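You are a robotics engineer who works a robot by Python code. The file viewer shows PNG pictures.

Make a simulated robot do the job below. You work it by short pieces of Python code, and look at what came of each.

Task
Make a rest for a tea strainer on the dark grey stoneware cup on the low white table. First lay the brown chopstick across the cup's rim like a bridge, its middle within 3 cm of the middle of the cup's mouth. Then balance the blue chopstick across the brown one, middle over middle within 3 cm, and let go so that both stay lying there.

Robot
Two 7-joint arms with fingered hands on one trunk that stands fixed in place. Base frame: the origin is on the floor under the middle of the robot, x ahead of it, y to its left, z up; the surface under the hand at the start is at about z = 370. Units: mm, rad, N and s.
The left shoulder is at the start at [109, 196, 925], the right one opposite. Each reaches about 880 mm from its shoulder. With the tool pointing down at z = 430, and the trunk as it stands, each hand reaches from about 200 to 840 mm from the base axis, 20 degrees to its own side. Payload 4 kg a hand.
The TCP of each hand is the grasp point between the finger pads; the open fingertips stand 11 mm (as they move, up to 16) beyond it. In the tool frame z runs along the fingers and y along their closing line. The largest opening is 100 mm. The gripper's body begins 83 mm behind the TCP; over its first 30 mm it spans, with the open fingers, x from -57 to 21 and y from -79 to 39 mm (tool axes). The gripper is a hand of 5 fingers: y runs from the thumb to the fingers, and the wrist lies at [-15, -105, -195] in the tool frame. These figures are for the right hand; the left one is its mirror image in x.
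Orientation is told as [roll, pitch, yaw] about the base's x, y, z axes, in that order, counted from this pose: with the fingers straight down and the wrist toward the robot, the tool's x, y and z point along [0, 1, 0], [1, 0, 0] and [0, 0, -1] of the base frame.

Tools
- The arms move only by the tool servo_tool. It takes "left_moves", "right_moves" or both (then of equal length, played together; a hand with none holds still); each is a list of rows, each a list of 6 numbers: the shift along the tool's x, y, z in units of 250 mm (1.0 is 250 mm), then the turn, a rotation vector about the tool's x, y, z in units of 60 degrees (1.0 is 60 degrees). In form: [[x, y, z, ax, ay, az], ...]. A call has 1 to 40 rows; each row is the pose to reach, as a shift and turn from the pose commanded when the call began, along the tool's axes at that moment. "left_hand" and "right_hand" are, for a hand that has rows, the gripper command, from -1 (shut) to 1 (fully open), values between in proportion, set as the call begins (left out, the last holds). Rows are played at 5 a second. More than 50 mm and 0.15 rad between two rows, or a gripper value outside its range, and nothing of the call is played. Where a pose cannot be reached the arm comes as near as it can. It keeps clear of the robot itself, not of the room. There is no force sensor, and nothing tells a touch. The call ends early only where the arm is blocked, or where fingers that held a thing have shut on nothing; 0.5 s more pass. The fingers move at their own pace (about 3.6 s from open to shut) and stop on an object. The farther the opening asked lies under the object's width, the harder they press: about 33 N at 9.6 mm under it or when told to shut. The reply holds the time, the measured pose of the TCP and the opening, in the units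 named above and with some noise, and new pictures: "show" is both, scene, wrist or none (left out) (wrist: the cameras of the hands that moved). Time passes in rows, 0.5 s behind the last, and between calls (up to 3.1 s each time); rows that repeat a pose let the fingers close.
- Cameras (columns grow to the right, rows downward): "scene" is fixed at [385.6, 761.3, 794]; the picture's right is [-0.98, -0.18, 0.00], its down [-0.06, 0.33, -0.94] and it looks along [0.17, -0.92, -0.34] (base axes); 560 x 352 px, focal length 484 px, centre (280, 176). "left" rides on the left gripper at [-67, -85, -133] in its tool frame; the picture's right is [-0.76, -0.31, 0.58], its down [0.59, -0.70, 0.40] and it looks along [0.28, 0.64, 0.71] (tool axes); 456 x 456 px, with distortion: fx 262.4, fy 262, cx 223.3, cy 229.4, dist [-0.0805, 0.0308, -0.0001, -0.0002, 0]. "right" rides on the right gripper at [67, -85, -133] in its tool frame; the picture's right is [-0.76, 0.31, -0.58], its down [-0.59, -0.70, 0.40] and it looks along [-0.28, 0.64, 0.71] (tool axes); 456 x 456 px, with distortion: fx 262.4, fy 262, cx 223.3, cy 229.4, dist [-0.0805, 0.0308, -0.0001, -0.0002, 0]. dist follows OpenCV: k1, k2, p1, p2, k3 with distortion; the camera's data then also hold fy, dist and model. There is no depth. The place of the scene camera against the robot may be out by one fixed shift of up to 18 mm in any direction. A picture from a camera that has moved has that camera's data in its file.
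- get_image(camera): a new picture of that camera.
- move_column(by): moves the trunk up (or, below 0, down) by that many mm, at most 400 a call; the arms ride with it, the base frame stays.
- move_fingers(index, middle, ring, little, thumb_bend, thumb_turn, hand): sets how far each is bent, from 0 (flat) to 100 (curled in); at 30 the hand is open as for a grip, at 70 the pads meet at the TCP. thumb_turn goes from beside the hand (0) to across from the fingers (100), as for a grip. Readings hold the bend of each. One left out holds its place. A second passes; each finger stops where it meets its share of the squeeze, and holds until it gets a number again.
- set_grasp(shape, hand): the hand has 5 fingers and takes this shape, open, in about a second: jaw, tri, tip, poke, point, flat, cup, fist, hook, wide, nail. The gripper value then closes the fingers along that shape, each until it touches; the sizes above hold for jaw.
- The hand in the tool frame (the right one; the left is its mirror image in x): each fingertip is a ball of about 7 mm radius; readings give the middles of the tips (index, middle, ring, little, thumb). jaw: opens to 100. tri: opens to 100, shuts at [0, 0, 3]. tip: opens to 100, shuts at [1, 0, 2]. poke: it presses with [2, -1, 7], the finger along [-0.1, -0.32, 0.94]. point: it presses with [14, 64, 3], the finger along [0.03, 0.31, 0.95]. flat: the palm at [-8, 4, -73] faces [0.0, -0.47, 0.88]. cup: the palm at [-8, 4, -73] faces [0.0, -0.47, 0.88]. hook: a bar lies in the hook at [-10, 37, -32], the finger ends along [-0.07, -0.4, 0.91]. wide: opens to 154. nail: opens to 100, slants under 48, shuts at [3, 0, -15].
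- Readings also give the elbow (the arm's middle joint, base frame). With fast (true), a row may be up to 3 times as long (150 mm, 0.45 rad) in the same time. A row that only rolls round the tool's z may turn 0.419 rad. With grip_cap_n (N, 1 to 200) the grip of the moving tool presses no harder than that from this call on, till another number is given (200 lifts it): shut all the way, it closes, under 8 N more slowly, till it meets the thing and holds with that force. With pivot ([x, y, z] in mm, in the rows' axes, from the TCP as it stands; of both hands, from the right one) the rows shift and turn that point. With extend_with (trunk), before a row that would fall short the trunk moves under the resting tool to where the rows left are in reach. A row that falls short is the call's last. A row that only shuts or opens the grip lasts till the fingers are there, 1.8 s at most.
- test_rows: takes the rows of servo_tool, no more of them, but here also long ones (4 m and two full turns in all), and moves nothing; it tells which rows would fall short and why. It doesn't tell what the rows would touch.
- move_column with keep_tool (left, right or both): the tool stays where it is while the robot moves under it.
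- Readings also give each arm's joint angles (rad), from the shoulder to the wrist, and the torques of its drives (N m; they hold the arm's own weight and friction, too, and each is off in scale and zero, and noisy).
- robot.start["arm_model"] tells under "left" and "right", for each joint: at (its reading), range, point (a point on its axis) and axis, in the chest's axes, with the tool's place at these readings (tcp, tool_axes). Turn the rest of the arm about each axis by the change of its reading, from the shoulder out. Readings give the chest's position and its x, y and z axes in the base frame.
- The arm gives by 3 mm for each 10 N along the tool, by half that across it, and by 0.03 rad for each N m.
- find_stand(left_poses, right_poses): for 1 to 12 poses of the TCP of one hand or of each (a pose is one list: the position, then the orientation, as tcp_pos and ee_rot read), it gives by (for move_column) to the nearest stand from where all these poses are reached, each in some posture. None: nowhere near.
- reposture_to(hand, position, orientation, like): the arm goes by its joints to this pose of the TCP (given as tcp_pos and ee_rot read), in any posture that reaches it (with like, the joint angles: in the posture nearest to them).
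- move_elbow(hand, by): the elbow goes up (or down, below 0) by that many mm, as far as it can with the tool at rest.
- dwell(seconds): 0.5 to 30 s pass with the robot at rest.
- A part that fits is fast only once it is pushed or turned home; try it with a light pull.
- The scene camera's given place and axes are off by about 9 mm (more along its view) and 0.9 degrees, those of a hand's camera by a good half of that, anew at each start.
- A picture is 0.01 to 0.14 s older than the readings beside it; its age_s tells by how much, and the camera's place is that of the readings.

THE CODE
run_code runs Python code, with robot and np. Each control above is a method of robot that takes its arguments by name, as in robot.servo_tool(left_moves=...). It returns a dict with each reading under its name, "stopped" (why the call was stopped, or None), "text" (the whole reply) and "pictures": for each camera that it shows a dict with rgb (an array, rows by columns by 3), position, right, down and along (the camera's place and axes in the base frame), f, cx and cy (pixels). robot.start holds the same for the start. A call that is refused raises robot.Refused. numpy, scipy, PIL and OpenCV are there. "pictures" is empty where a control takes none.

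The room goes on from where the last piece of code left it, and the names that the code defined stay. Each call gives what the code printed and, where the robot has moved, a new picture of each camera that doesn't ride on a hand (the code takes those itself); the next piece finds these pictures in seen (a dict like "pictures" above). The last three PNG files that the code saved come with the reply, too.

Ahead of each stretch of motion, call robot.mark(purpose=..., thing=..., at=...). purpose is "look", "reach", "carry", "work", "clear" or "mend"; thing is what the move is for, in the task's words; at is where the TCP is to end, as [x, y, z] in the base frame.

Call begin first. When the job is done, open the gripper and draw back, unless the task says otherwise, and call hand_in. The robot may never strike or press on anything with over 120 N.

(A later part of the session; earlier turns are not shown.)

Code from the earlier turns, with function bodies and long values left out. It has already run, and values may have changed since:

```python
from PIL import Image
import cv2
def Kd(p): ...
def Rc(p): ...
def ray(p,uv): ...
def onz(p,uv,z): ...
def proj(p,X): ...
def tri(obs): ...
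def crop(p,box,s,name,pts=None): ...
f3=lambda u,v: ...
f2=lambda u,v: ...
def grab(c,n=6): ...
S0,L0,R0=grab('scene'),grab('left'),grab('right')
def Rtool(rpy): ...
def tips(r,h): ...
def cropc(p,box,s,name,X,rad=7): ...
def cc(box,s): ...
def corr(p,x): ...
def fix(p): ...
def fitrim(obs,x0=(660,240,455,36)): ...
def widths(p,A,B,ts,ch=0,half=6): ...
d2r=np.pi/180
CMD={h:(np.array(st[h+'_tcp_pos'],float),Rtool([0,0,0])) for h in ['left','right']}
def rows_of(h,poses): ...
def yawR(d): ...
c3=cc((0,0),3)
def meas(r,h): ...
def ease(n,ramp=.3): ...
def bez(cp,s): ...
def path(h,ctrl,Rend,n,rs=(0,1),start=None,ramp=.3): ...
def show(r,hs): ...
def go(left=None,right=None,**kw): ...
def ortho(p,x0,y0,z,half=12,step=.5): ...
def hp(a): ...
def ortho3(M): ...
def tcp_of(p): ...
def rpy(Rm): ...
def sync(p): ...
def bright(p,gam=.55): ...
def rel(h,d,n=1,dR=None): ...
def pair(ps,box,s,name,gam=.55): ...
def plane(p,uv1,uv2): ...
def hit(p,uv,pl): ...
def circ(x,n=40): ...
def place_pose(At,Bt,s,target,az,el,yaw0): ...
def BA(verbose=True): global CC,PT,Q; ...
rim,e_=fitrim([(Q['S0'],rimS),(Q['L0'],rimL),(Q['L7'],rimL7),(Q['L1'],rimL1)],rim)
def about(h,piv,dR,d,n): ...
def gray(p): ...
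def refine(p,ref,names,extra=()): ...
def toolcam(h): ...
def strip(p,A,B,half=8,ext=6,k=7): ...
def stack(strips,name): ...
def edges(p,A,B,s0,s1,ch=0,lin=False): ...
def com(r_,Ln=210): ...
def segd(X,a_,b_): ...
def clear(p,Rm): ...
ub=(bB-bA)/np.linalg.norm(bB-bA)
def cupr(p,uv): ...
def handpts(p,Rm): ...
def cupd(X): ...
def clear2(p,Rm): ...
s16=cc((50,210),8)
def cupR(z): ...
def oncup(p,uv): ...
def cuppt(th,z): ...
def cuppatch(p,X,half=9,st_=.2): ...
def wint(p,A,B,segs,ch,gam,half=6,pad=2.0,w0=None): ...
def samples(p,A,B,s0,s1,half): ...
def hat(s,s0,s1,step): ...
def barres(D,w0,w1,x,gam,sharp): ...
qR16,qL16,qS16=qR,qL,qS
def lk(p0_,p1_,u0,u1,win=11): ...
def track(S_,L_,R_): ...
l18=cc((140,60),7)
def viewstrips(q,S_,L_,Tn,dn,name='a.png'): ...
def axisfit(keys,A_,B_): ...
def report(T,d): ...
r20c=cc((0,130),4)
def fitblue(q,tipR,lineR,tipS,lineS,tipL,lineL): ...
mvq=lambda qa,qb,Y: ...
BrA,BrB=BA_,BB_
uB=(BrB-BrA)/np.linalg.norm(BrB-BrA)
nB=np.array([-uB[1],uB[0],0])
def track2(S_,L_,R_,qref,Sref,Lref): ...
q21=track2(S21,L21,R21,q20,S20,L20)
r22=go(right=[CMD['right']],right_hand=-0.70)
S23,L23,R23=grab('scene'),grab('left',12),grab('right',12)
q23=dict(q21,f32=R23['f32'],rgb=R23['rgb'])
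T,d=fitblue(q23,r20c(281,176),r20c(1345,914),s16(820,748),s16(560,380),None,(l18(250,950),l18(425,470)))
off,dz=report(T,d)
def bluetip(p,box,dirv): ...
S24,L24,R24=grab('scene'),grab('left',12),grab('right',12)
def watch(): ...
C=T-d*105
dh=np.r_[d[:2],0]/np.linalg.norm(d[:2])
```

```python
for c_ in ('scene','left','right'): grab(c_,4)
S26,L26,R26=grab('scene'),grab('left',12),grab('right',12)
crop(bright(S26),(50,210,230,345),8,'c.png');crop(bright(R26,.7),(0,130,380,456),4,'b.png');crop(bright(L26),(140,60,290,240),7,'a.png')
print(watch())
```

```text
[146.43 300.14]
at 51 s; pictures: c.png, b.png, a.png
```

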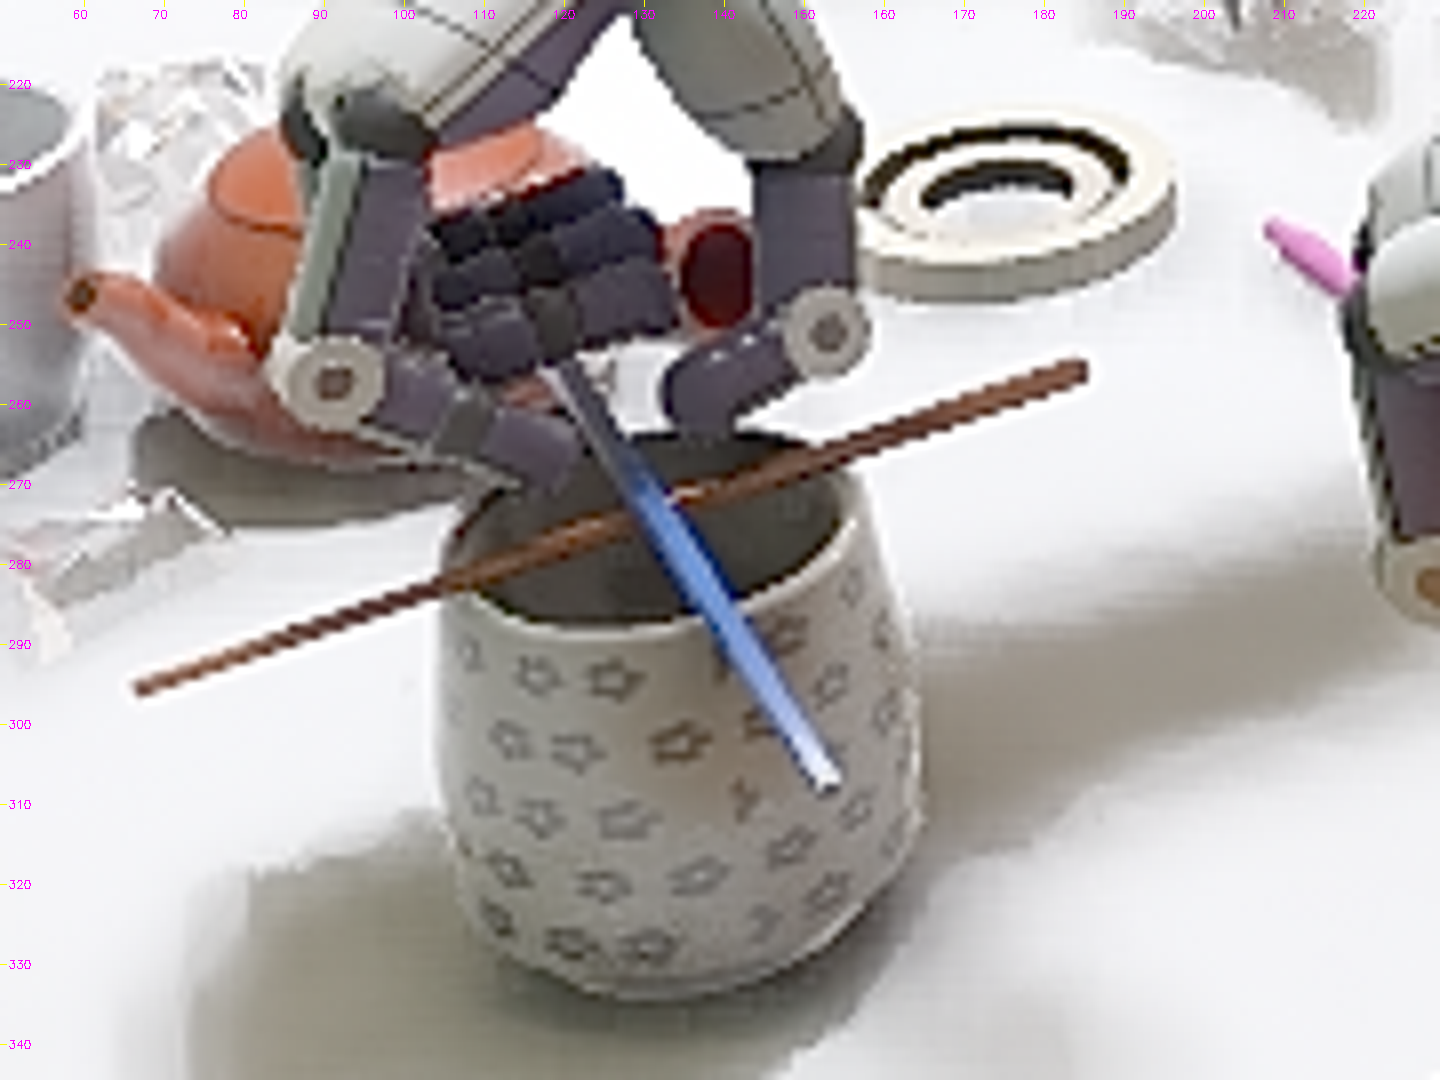

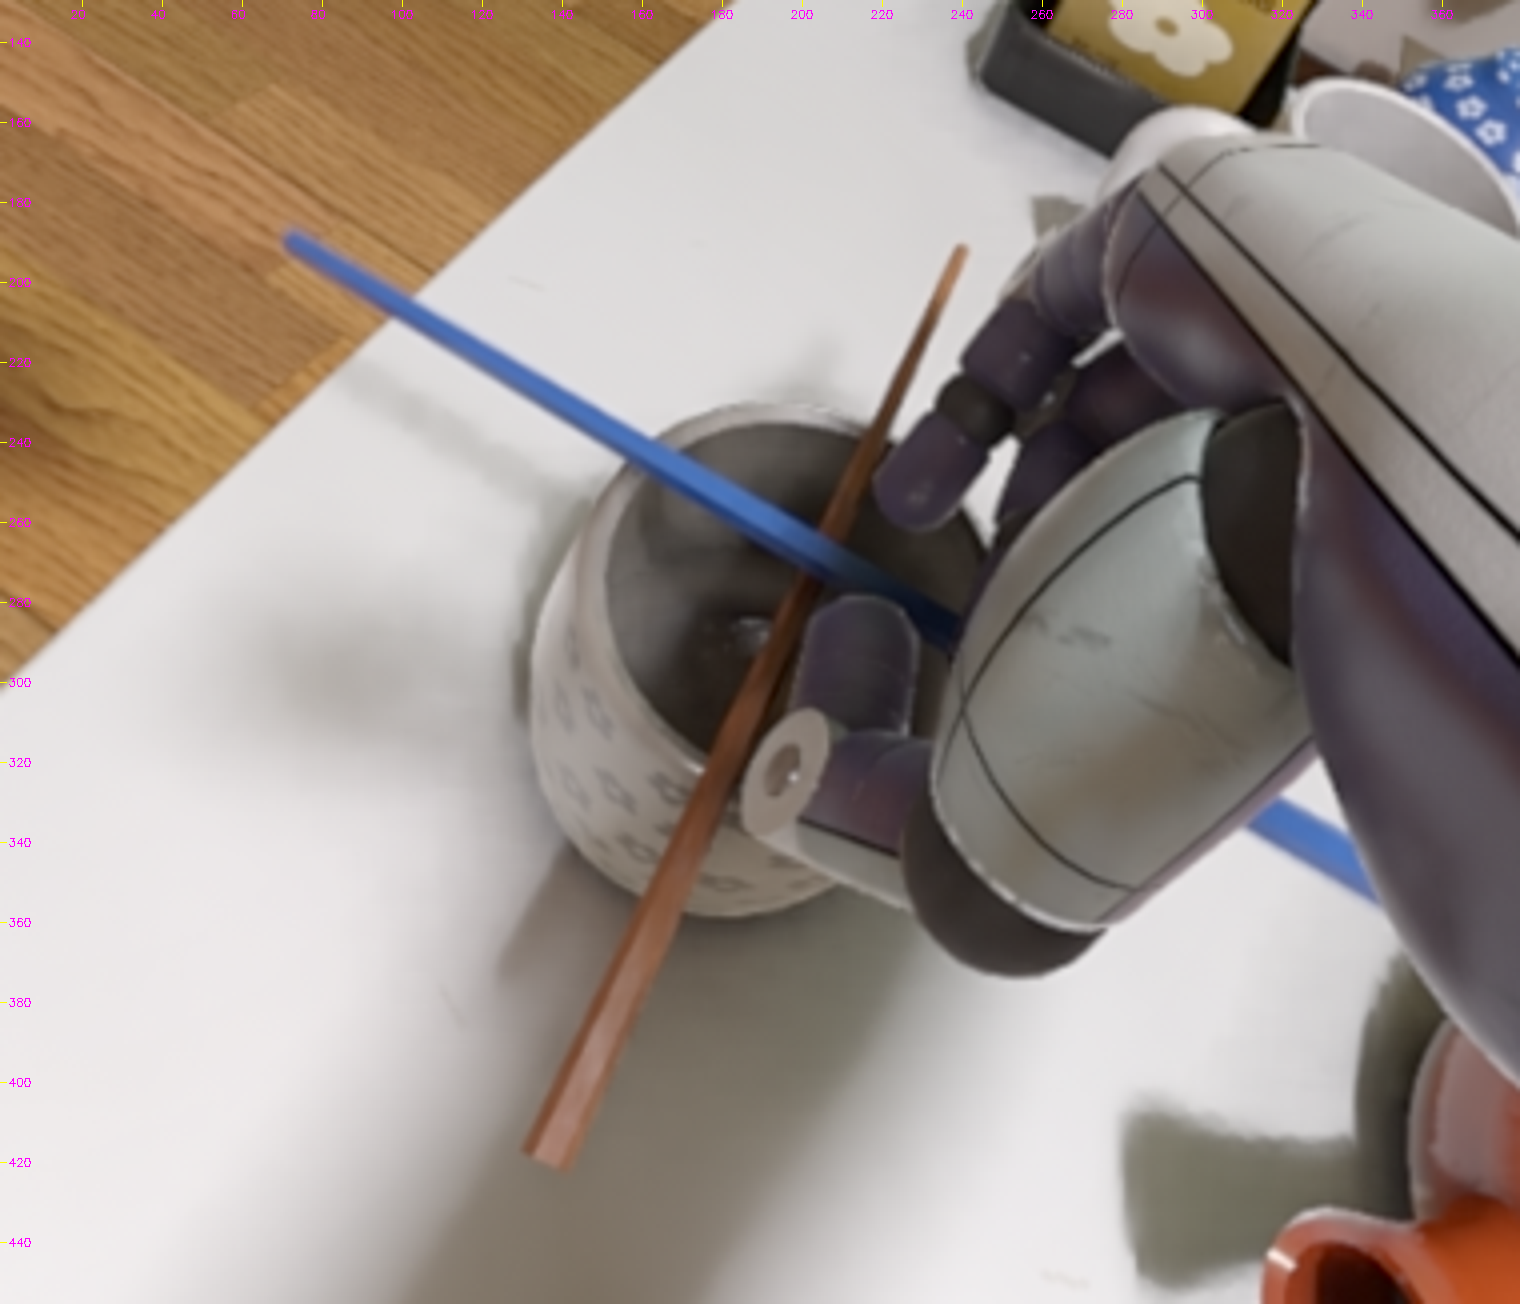

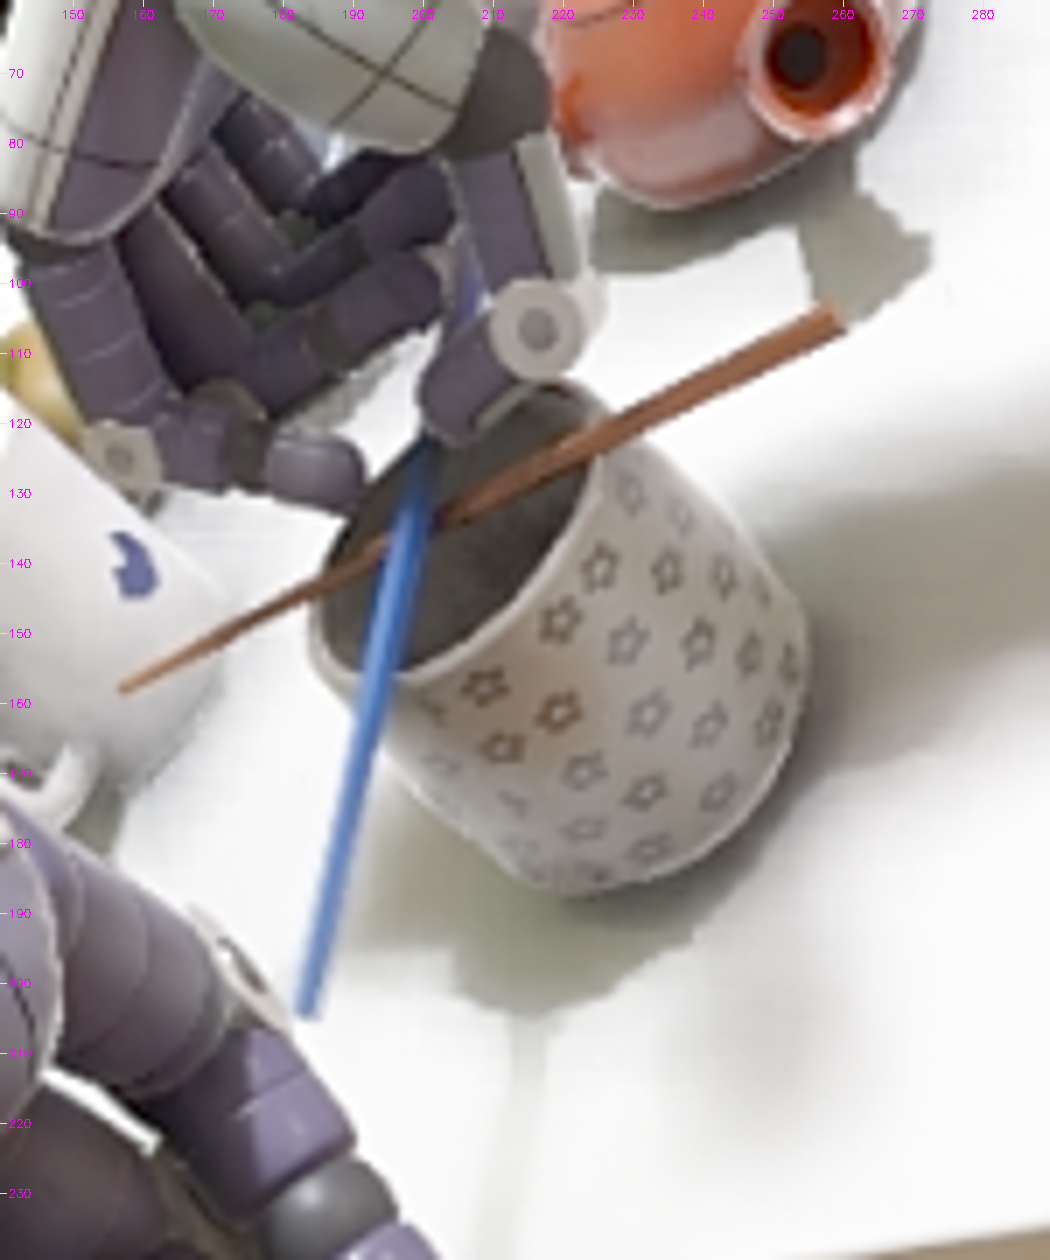

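```python
def blueline(p,box,dirv):
    a_=p['rgb'][box[1]:box[3],box[0]:box[2]].astype(float);w=np.clip(a_[...,2]-a_[...,0]-15,0,60)
    n_,lab,stt,_=cv2.connectedComponentsWithStats((w>0).astype(np.uint8));m=lab==1+np.argmax(stt[1:,4])
    yy,xx=np.nonzero(m);P_=np.c_[xx+box[0],yy+box[1]].astype(float);ww=w[m];c_=ww@P_/ww.sum()
    v=np.linalg.svd((P_-c_)*np.sqrt(ww)[:,None],full_matrices=False)[2][0];v*=np.sign(v@dirv);k=(P_-c_)@v
    return c_,c_+v*np.sort(k)[-3:].mean()
def state():
    pr_=robot.get_image(camera='right')['pictures']['right'];pl_=robot.get_image(camera='left')['pictures']['left']
    cR,tR=blueline(pr_,(30,140,190,275),(-.8,-.6));cL,tL=blueline(pl_,(165,142,215,188),(0,1))
    PR,PL=plane(q21,cR,tR),plane(qL16,cL,tL);dd=np.cross(PR[1],PL[1]);dd*=np.sign(dd@ub)/np.linalg.norm(dd)
    Tt=hit(q21,tR,PL);C=Tt-dd*105
    return np.r_[np.degrees([np.arctan2(dd[1],dd[0]),np.arcsin(dd[2])]),(C-BrA)@nB,(C-BrA)@uB,C[2]-448.8,tR,pr_['age_s'],pl_['age_s']]
ser=np.array([state() for _ in range(50)]);print(ser)
```

```text
[[131.64   3.54  -0.04  84.78   4.62  69.53 176.72   0.03   0.03]
 [131.71   3.64  -0.13  84.82   4.55  69.53 176.71   0.05   0.05]
 [131.69   3.74   0.1   84.87   4.47  69.3  176.38   0.05   0.04]
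 [131.44   2.98   0.68  84.96   4.5   69.34 176.99   0.03   0.02]
 [131.39   2.89   0.74  84.92   4.57  69.34 177.     0.05   0.04]
 [132.24   3.58  -1.09  84.77   4.4   69.65 178.52   0.03   0.05]
 [131.29   1.94   0.99  85.05   4.45  69.65 178.52   0.04   0.04]
 [131.15   0.61   1.62  85.13   4.35  69.65 180.51   0.03   0.03]
 [131.1    0.49   1.82  85.24   4.27  69.65 180.51   0.04   0.04]
 [130.87  -1.37   2.19  85.11   4.4   70.23 183.5    0.03   0.02]
 [130.91  -1.33   2.13  85.13   4.38  70.23 183.5    0.05   0.04]
 [130.92  -2.83   2.35  85.02   4.57  70.43 186.17   0.03   0.03]
 [130.87  -2.91   2.2   85.     4.58  70.73 186.35   0.05   0.05]
 [131.02  -3.83   1.87  84.97   4.64  71.24 188.5    0.04   0.04]
 [132.01  -2.92  -0.37  84.77   4.7   71.43 189.83   0.03   0.04]
 [131.27  -4.19   1.44  84.95   4.64  71.43 189.84   0.04   0.03]
 [131.56  -4.04   0.67  84.81   4.72  71.6  190.54   0.03   0.03]
 [131.53  -4.09   0.71  84.78   4.77  71.6  190.54   0.05   0.04]
 [131.63  -3.93   0.34  84.73   4.85  71.71 190.59   0.03   0.03]
 [131.55  -4.06   0.49  84.7    4.9   71.71 190.59   0.05   0.04]
 [132.14  -2.7   -0.55  84.87   4.49  71.43 189.83   0.03   0.02]
 [131.84  -3.2    0.01  84.77   4.7   71.43 189.84   0.04   0.05]
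 [132.16  -1.9   -0.78  84.79   4.58  71.24 188.49   0.04   0.03]
 [132.25  -1.75  -0.96  84.8    4.54  71.23 188.5    0.05   0.05]
 [132.14  -0.76  -0.88  84.68   4.63  70.83 186.4    0.04   0.04]
 [132.21  -0.63  -1.04  84.68   4.6   70.83 186.4    0.05   0.04]
 [132.44   1.28  -1.38  84.75   4.39  70.24 183.49   0.04   0.02]
 [132.33   1.1   -1.17  84.74   4.43  70.24 183.48   0.06   0.05]
 [132.34   2.59  -1.33  84.77   4.36  70.03 180.8    0.04   0.03]
 [132.41   2.74  -1.47  84.76   4.3   70.03 180.8    0.05   0.05]
 [131.94   3.04  -0.48  84.79   4.48  69.62 178.57   0.05   0.04]
 [131.29   2.67   0.94  85.01   4.48  69.45 177.16   0.03   0.06]
 [132.02   3.92  -0.61  84.82   4.4   69.45 177.16   0.04   0.03]
 [131.95   3.79  -0.44  84.86   4.4   69.45 177.16   0.04   0.03]
 [131.93   3.76  -0.42  84.84   4.41  69.45 177.16   0.04   0.03]
 [131.88   3.66  -0.32  84.84   4.45  69.45 177.16   0.04   0.03]
 [131.99   3.83  -0.48  84.89   4.36  69.45 177.16   0.04   0.03]
 [131.86   3.63  -0.27  84.86   4.44  69.45 177.16   0.04   0.03]
 [131.84   3.63  -0.31  84.78   4.49  69.45 177.16   0.04   0.03]
 [131.98   3.86  -0.51  84.85   4.36  69.45 177.16   0.04   0.03]
 [131.98   3.85  -0.51  84.85   4.37  69.45 177.16   0.04   0.03]
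 [131.81   3.57  -0.21  84.83   4.47  69.45 177.16   0.04   0.03]
 [131.96   3.8   -0.47  84.85   4.4   69.45 177.16   0.04   0.03]
 [131.86   3.61  -0.24  84.9    4.42  69.45 177.16   0.04   0.03]
 [131.98   3.86  -0.52  84.84   4.38  69.45 177.16   0.04   0.03]
 [131.93   3.78  -0.46  84.8    4.44  69.45 177.16   0.04   0.03]
 [132.04   3.96  -0.65  84.82   4.38  69.45 177.16   0.04   0.03]
 [131.92   3.74  -0.42  84.81   4.45  69.45 177.16   0.04   0.03]
 [131.9    3.7   -0.37  84.83   4.44  69.45 177.16   0.04   0.03]
 [131.84   3.61  -0.26  84.84   4.45  69.45 177.16   0.04   0.03]]
at 55 s; pictures: none, as the robot has not moved
```

```python
p0,Rm=CMD['right'];pe=np.array([620,100,560.])
up=path('right',[p0+[0,0,25]-nB*1.5,p0+[0,0,35]-nB*1.5,p0+[-3,-6,48]],Rm,5,ramp=.4)
t=robot.test_rows(right_moves=rows_of('right',up+[(pe,yawR(45))]))['text'];print(t)
if t.startswith('every'):
    robot.mark(purpose='clear',thing='blue chopstick',at=pe.tolist())
    r24=go(right=up)
    r25=go(right=path('right',[CMD['right'][0]+[-15,-25,50],pe],yawR(45),12),left=path('left',[[470,310,510]],yawR(-15),12),right_hand=1,left_hand=1)
    S25,L25,R25=grab('scene',1),grab('left',1),grab('right',1)
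    crop(S25,(50,210,230,345),8,'c.png');crop(R25,(0,0,456,456),3,'b.png');crop(L25,(120,60,300,240),7,'a.png')
```

```text
every row is in reach
right fingertips at the last pose, as now bent (base frame): [[628.0, 112.0, 574.0], [618.0, 85.0, 593.0], [623.0, 71.0, 601.0], [631.0, 65.0, 609.0], [606.0, 91.0, 575.0]]
t 56.3 stopped None
right [709.6, 202.4, 495.9] [0.316, 0.002, 0.85] gap 15.0 cmd [709.07 203.91 496.27] 
 tips [[2.7, 15.2, -13.4], [-9.1, -10.7, -33.3], [-23.4, -16.7, -41.0], [-32.4, -16.3, -49.7], [2.6, -15.8, -15.3]] [74.0, 91.0, 94.0, 96.0, 48.0, 100.0] 
 q [1.707, -0.044, -1.44, 0.845, 1.557, -0.819, 0.003] 
 tau [15.64, -3.72, 9.19, 0.83, 0.35, 0.69, -0.02] elbow [474.8, -148.9, 721.3]
["right joints allow a turn about the tool's z of: [1.396, -0.349]", 'trunk travel left (down, up): [-28.0, 719.0]', 'chest position: [129.3, -0.0, 830.9]']
t 59.2 stopped None
left [469.5, 310.3, 511.1] [0.005, -0.007, -0.262] gap 99.1 cmd [470. 310. 510.] 
 tips [[0.0, 55.2, 1.0], [7.6, -12.7, -32.6], [22.7, -17.1, -41.0], [33.7, -16.2, -49.0], [-1.1, -59.1, 2.8]] [30.0, 91.0, 93.0, 96.0, 28.0, 97.0] 
 q [0.028, 0.867, 0.337, 2.407, 0.867, -1.272, 0.197] 
 tau [3.99, 9.84, 5.21, 3.43, -0.08, 0.79, -0.04] elbow [87.5, 464.3, 615.5]
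right [618.8, 98.2, 561.0] [-0.005, 0.002, 0.786] gap 83.9 cmd [620. 100. 560.] 
 tips [[0.7, 55.5, -1.8], [-8.9, -11.0, -32.4], [-23.4, -16.7, -41.0], [-32.4, -16.3, -49.7], [0.1, -57.7, 3.0]] [32.0, 91.0, 94.0, 96.0, 31.0, 98.0] 
 q [1.934, 0.372, -1.663, 1.784, 1.018, -0.974, 0.794] 
 tau [13.68, -1.11, 12.45, -0.5, -0.3, 0.59, -0.02] elbow [476.1, -291.4, 792.2]
["left joints allow a turn about the tool's z of: [3.84, -0.524]", "right joints allow a turn about the tool's z of: [2.793, -2.618]", 'trunk travel left (down, up): [-28.0, 719.0]', 'chest position: [130.4, 0.2, 830.3]']
at 59 s; pictures: scene, c.png, b.png, a.png
```

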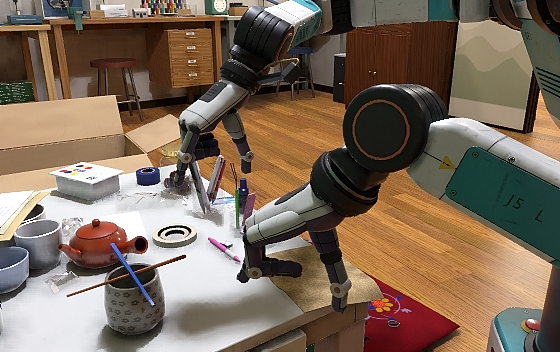

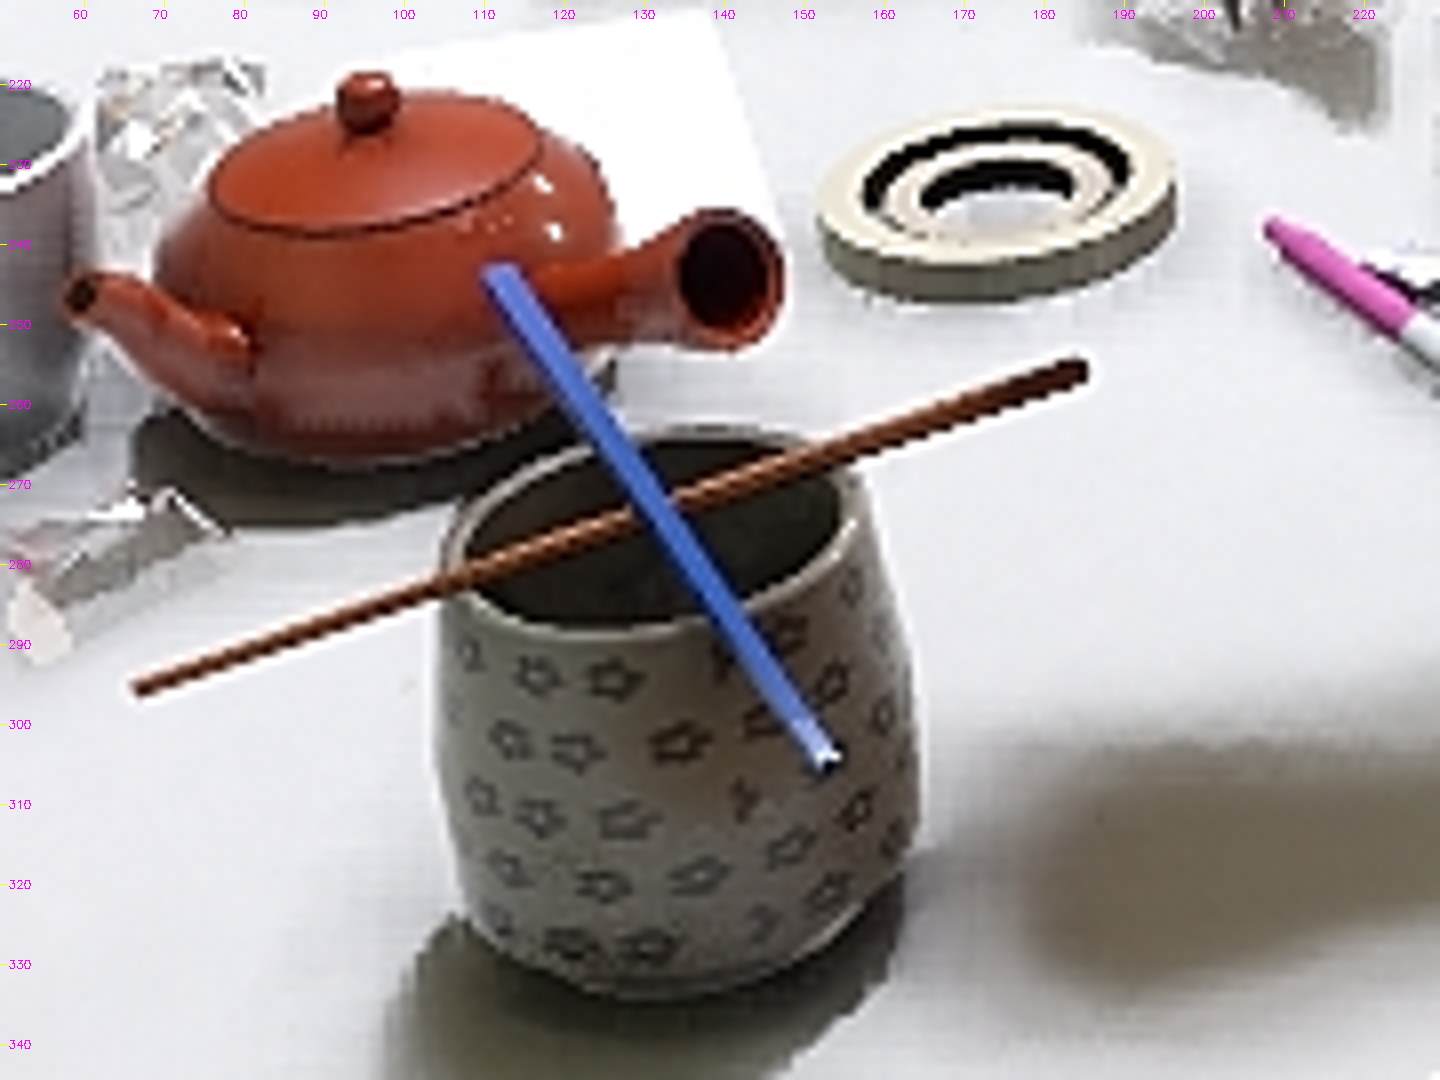

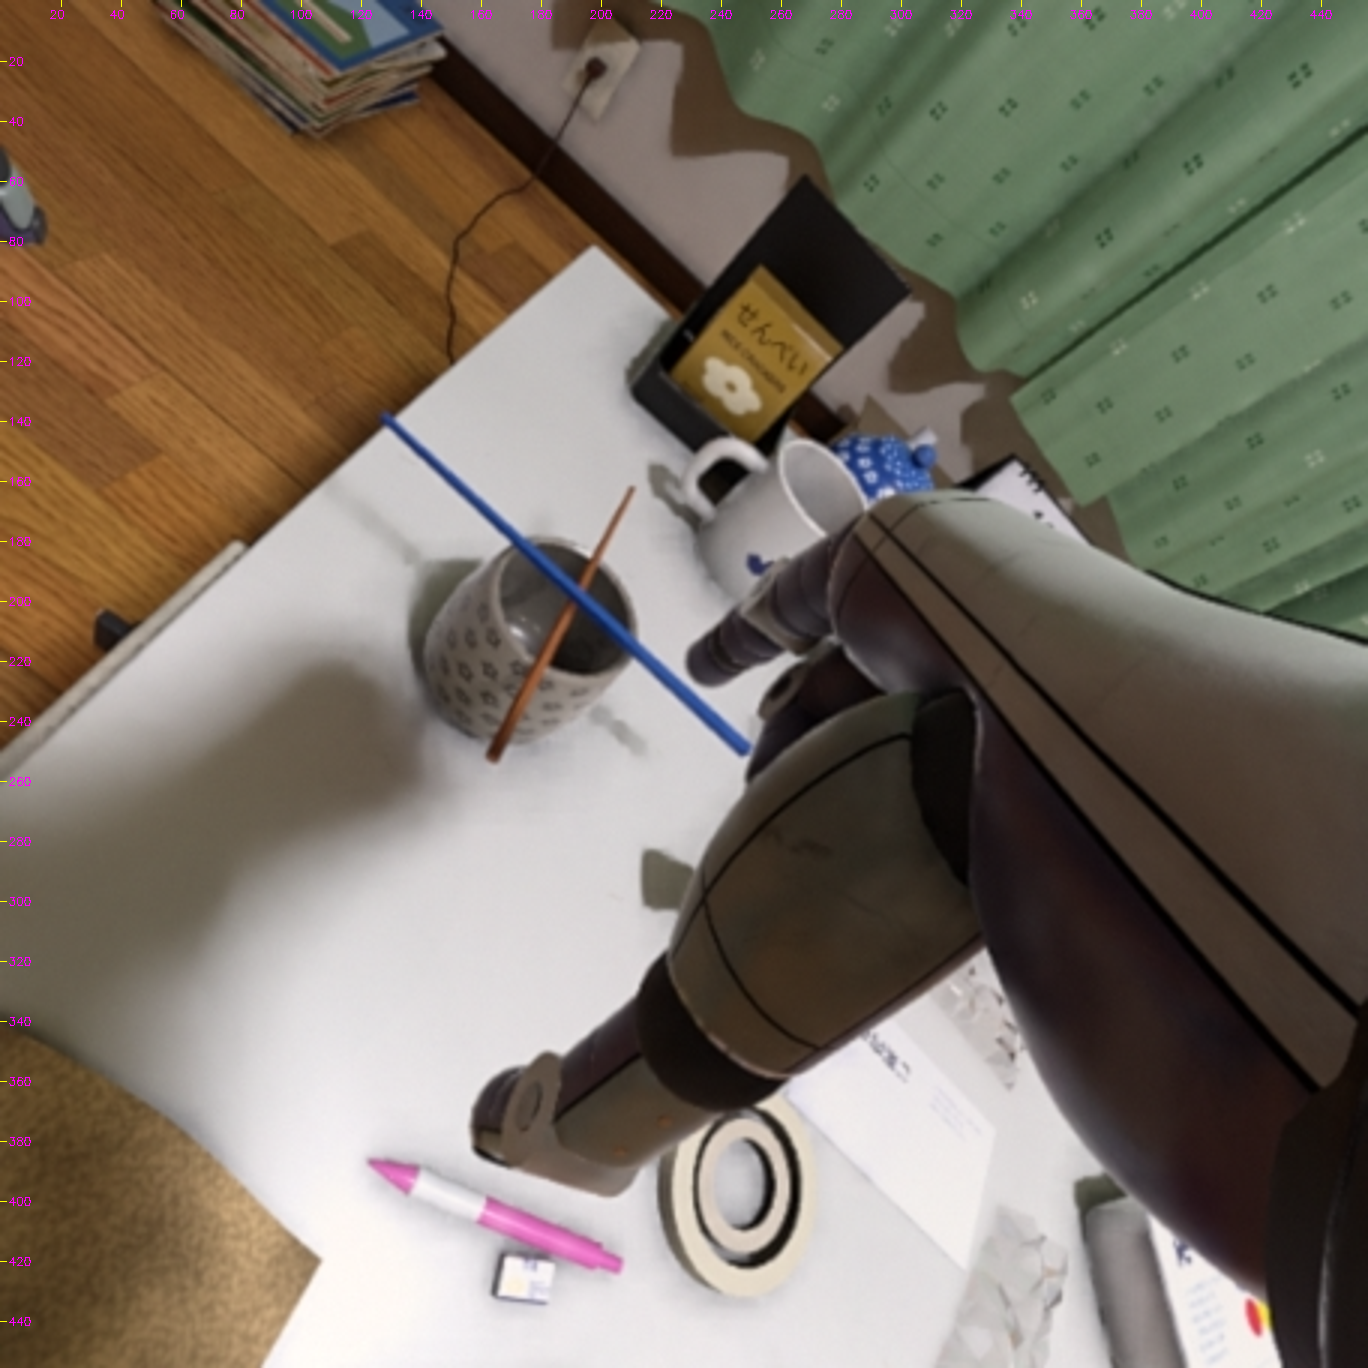

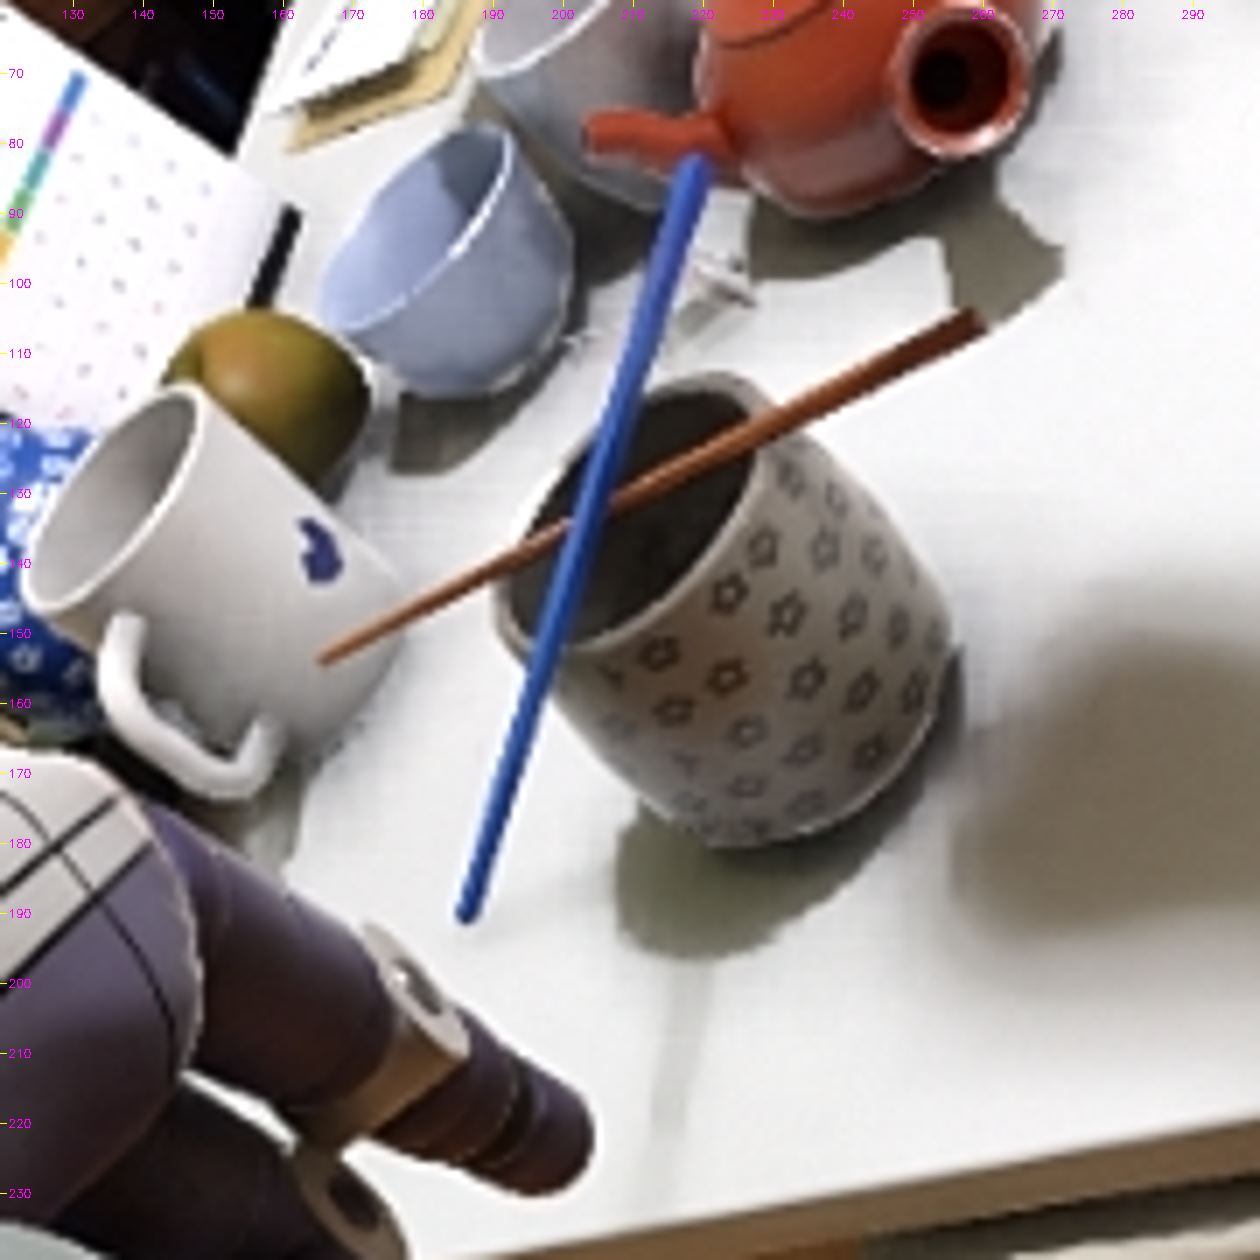

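```python
def ends():
    p=robot.get_image(camera='left')['pictures']['left'];c_,t_=blueline(p,(178,140,215,200),(0,1));v=t_-c_;return round(float(np.degrees(np.arctan2(v[0],v[1]))),2)
r=robot.dwell(seconds=20);print(r['t'],r['left_finger_gap'],r['right_finger_gap'],[ends() for _ in range(25)])
```

```text
82.3 99.1 83.9 [-13.67, -13.7, -13.67, -13.7, -13.67, -13.64, -13.77, -13.64, -13.63, -13.64, -13.64, -13.65, -13.72, -13.64, -13.77, -13.62, -13.61, -13.63, -13.62, -13.64, -13.63, -13.72, -13.65, -13.77, -13.62]
at 83 s; pictures: scene
```

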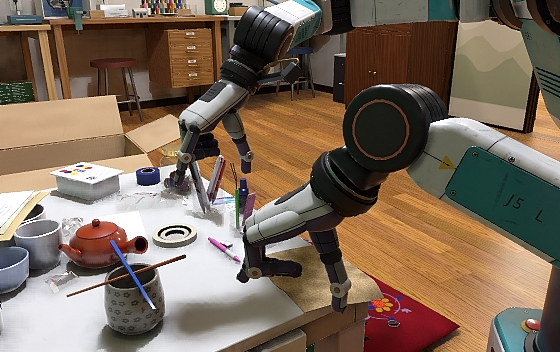

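```python
for s_ in (.5,.7,.6):
    r=robot.dwell(seconds=s_);print(r['t'],[ends() for _ in range(4)])
Sf,Lf,Rf_=grab('scene'),grab('left'),grab('right')
cR,tR=blueline(Rf_,(115,125,255,262),(-.7,-.7));_,hR=blueline(Rf_,(115,125,255,262),(.7,.7))
cL,tL=blueline(Lf,(178,140,215,200),(0,1));lf=cc((120,60),7)
PL=plane(fix(Lf),cL,tL);T1=hit(fix(Rf_),tR,PL);T0=hit(fix(Rf_),hR,PL)
A_=tri([(fix(Rf_),c3(493,760)),(fix(Lf),lf(980,318)),(qS16,s16(1086,369))])[0];B_=tri([(fix(Rf_),c3(632,488)),(fix(Lf),lf(319,661)),(qS16,s16(134,690))])[0]
print('blue ends',T0,T1,'mid',(T0+T1)/2,'brown mid',(A_+B_)/2,'cup',rim)
Image.fromarray(np.vstack([S0['rgb'][130:],Sf['rgb'][130:]])).resize((1680,1332),Image.LANCZOS).save('a.png');crop(Rf_,(100,110,290,280),6,'b.png')
```

```text
85.1 [-13.63, -13.65, -13.63, -13.72]
85.8 [-13.73, -13.62, -13.64, -13.64]
86.5 [-13.61, -13.69, -13.63, -13.65]
blue ends [772.87 134.36 457.96] [635.62 288.41 456.41] mid [704.25 211.38 457.18] brown mid [706.54 214.34 448.52] cup [704.22 213.38 445.62  34.16]
at 87 s; pictures: scene, a.png, b.png
```

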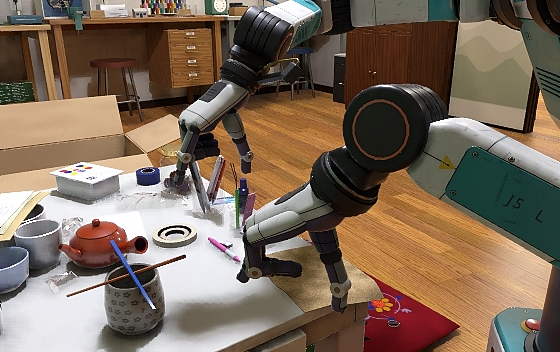

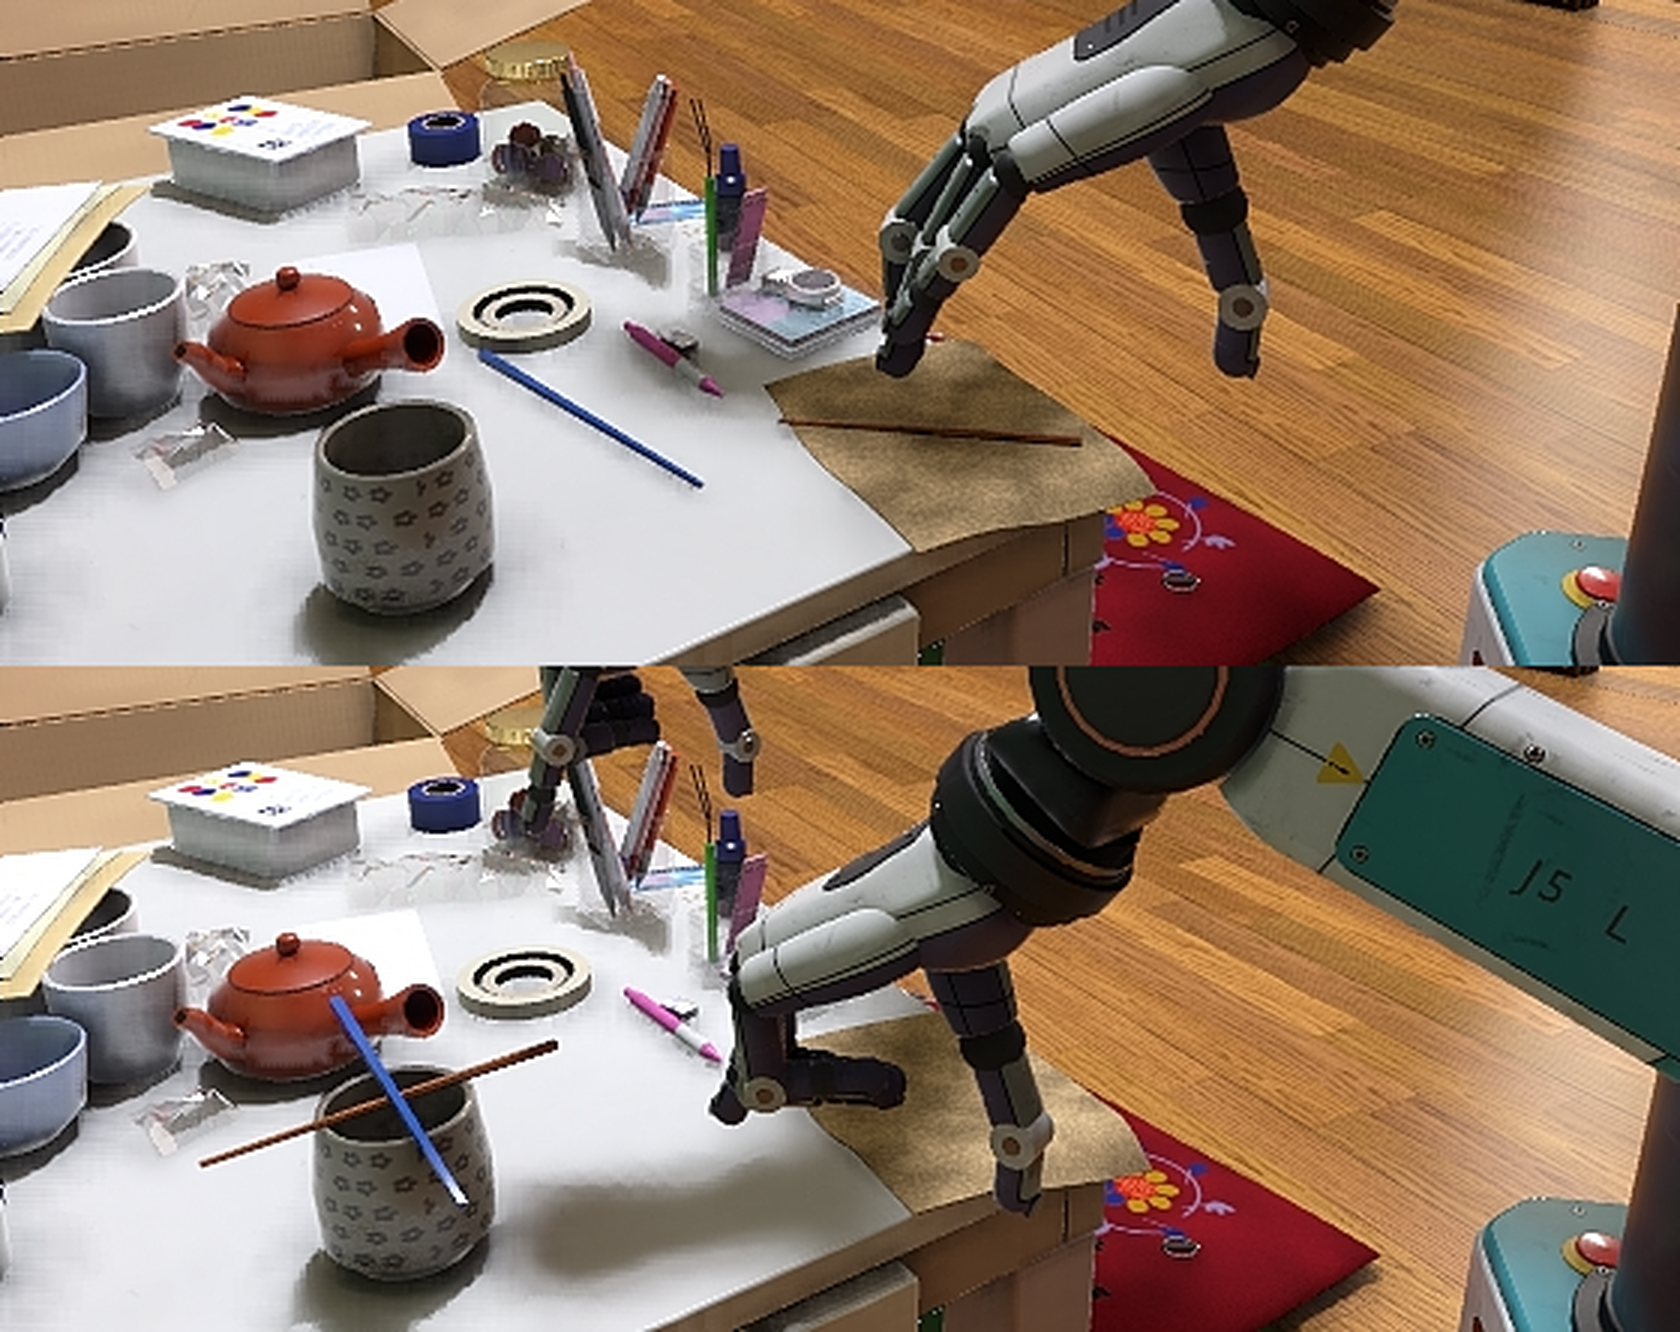

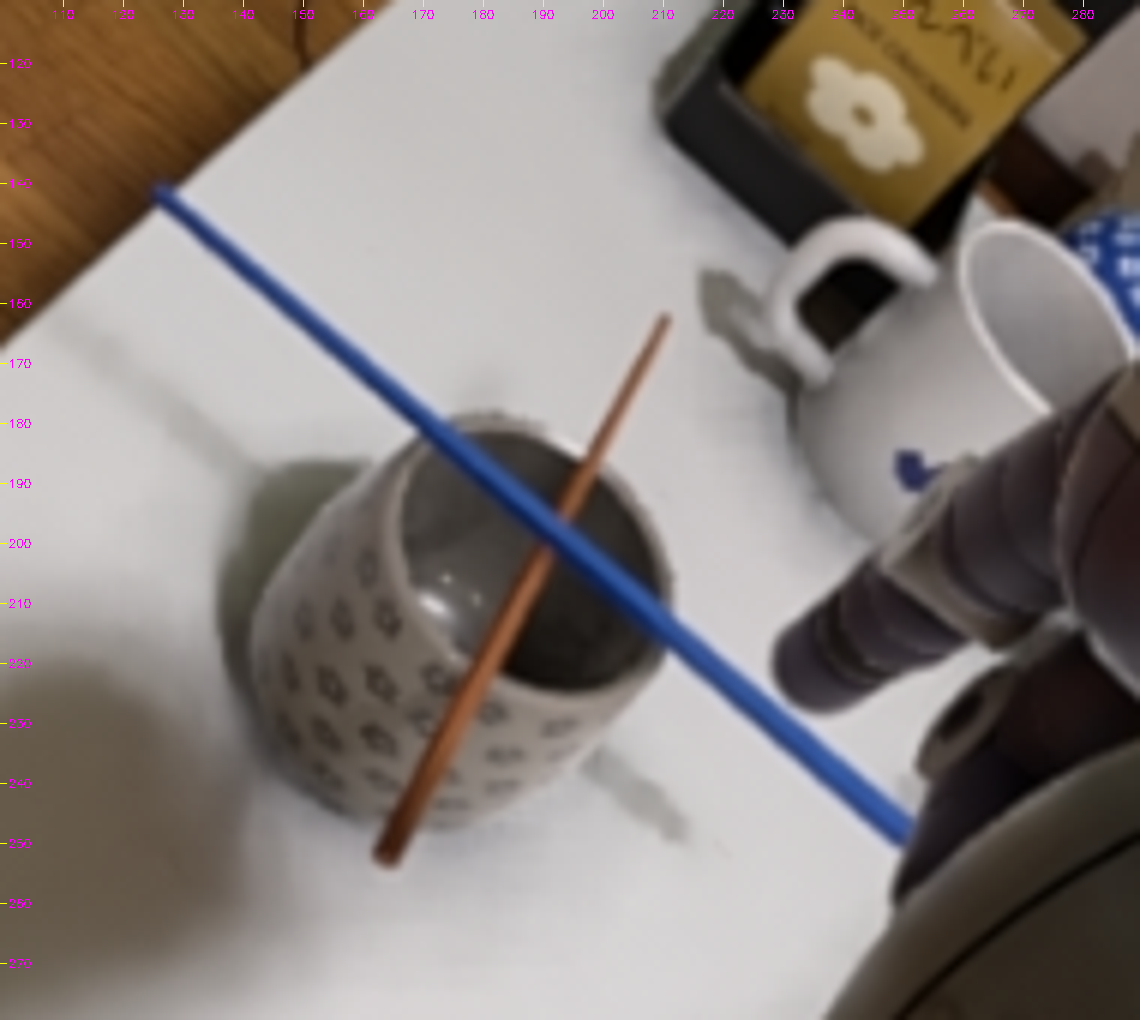

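Request:
hand_in()

```text
Handed in.
```

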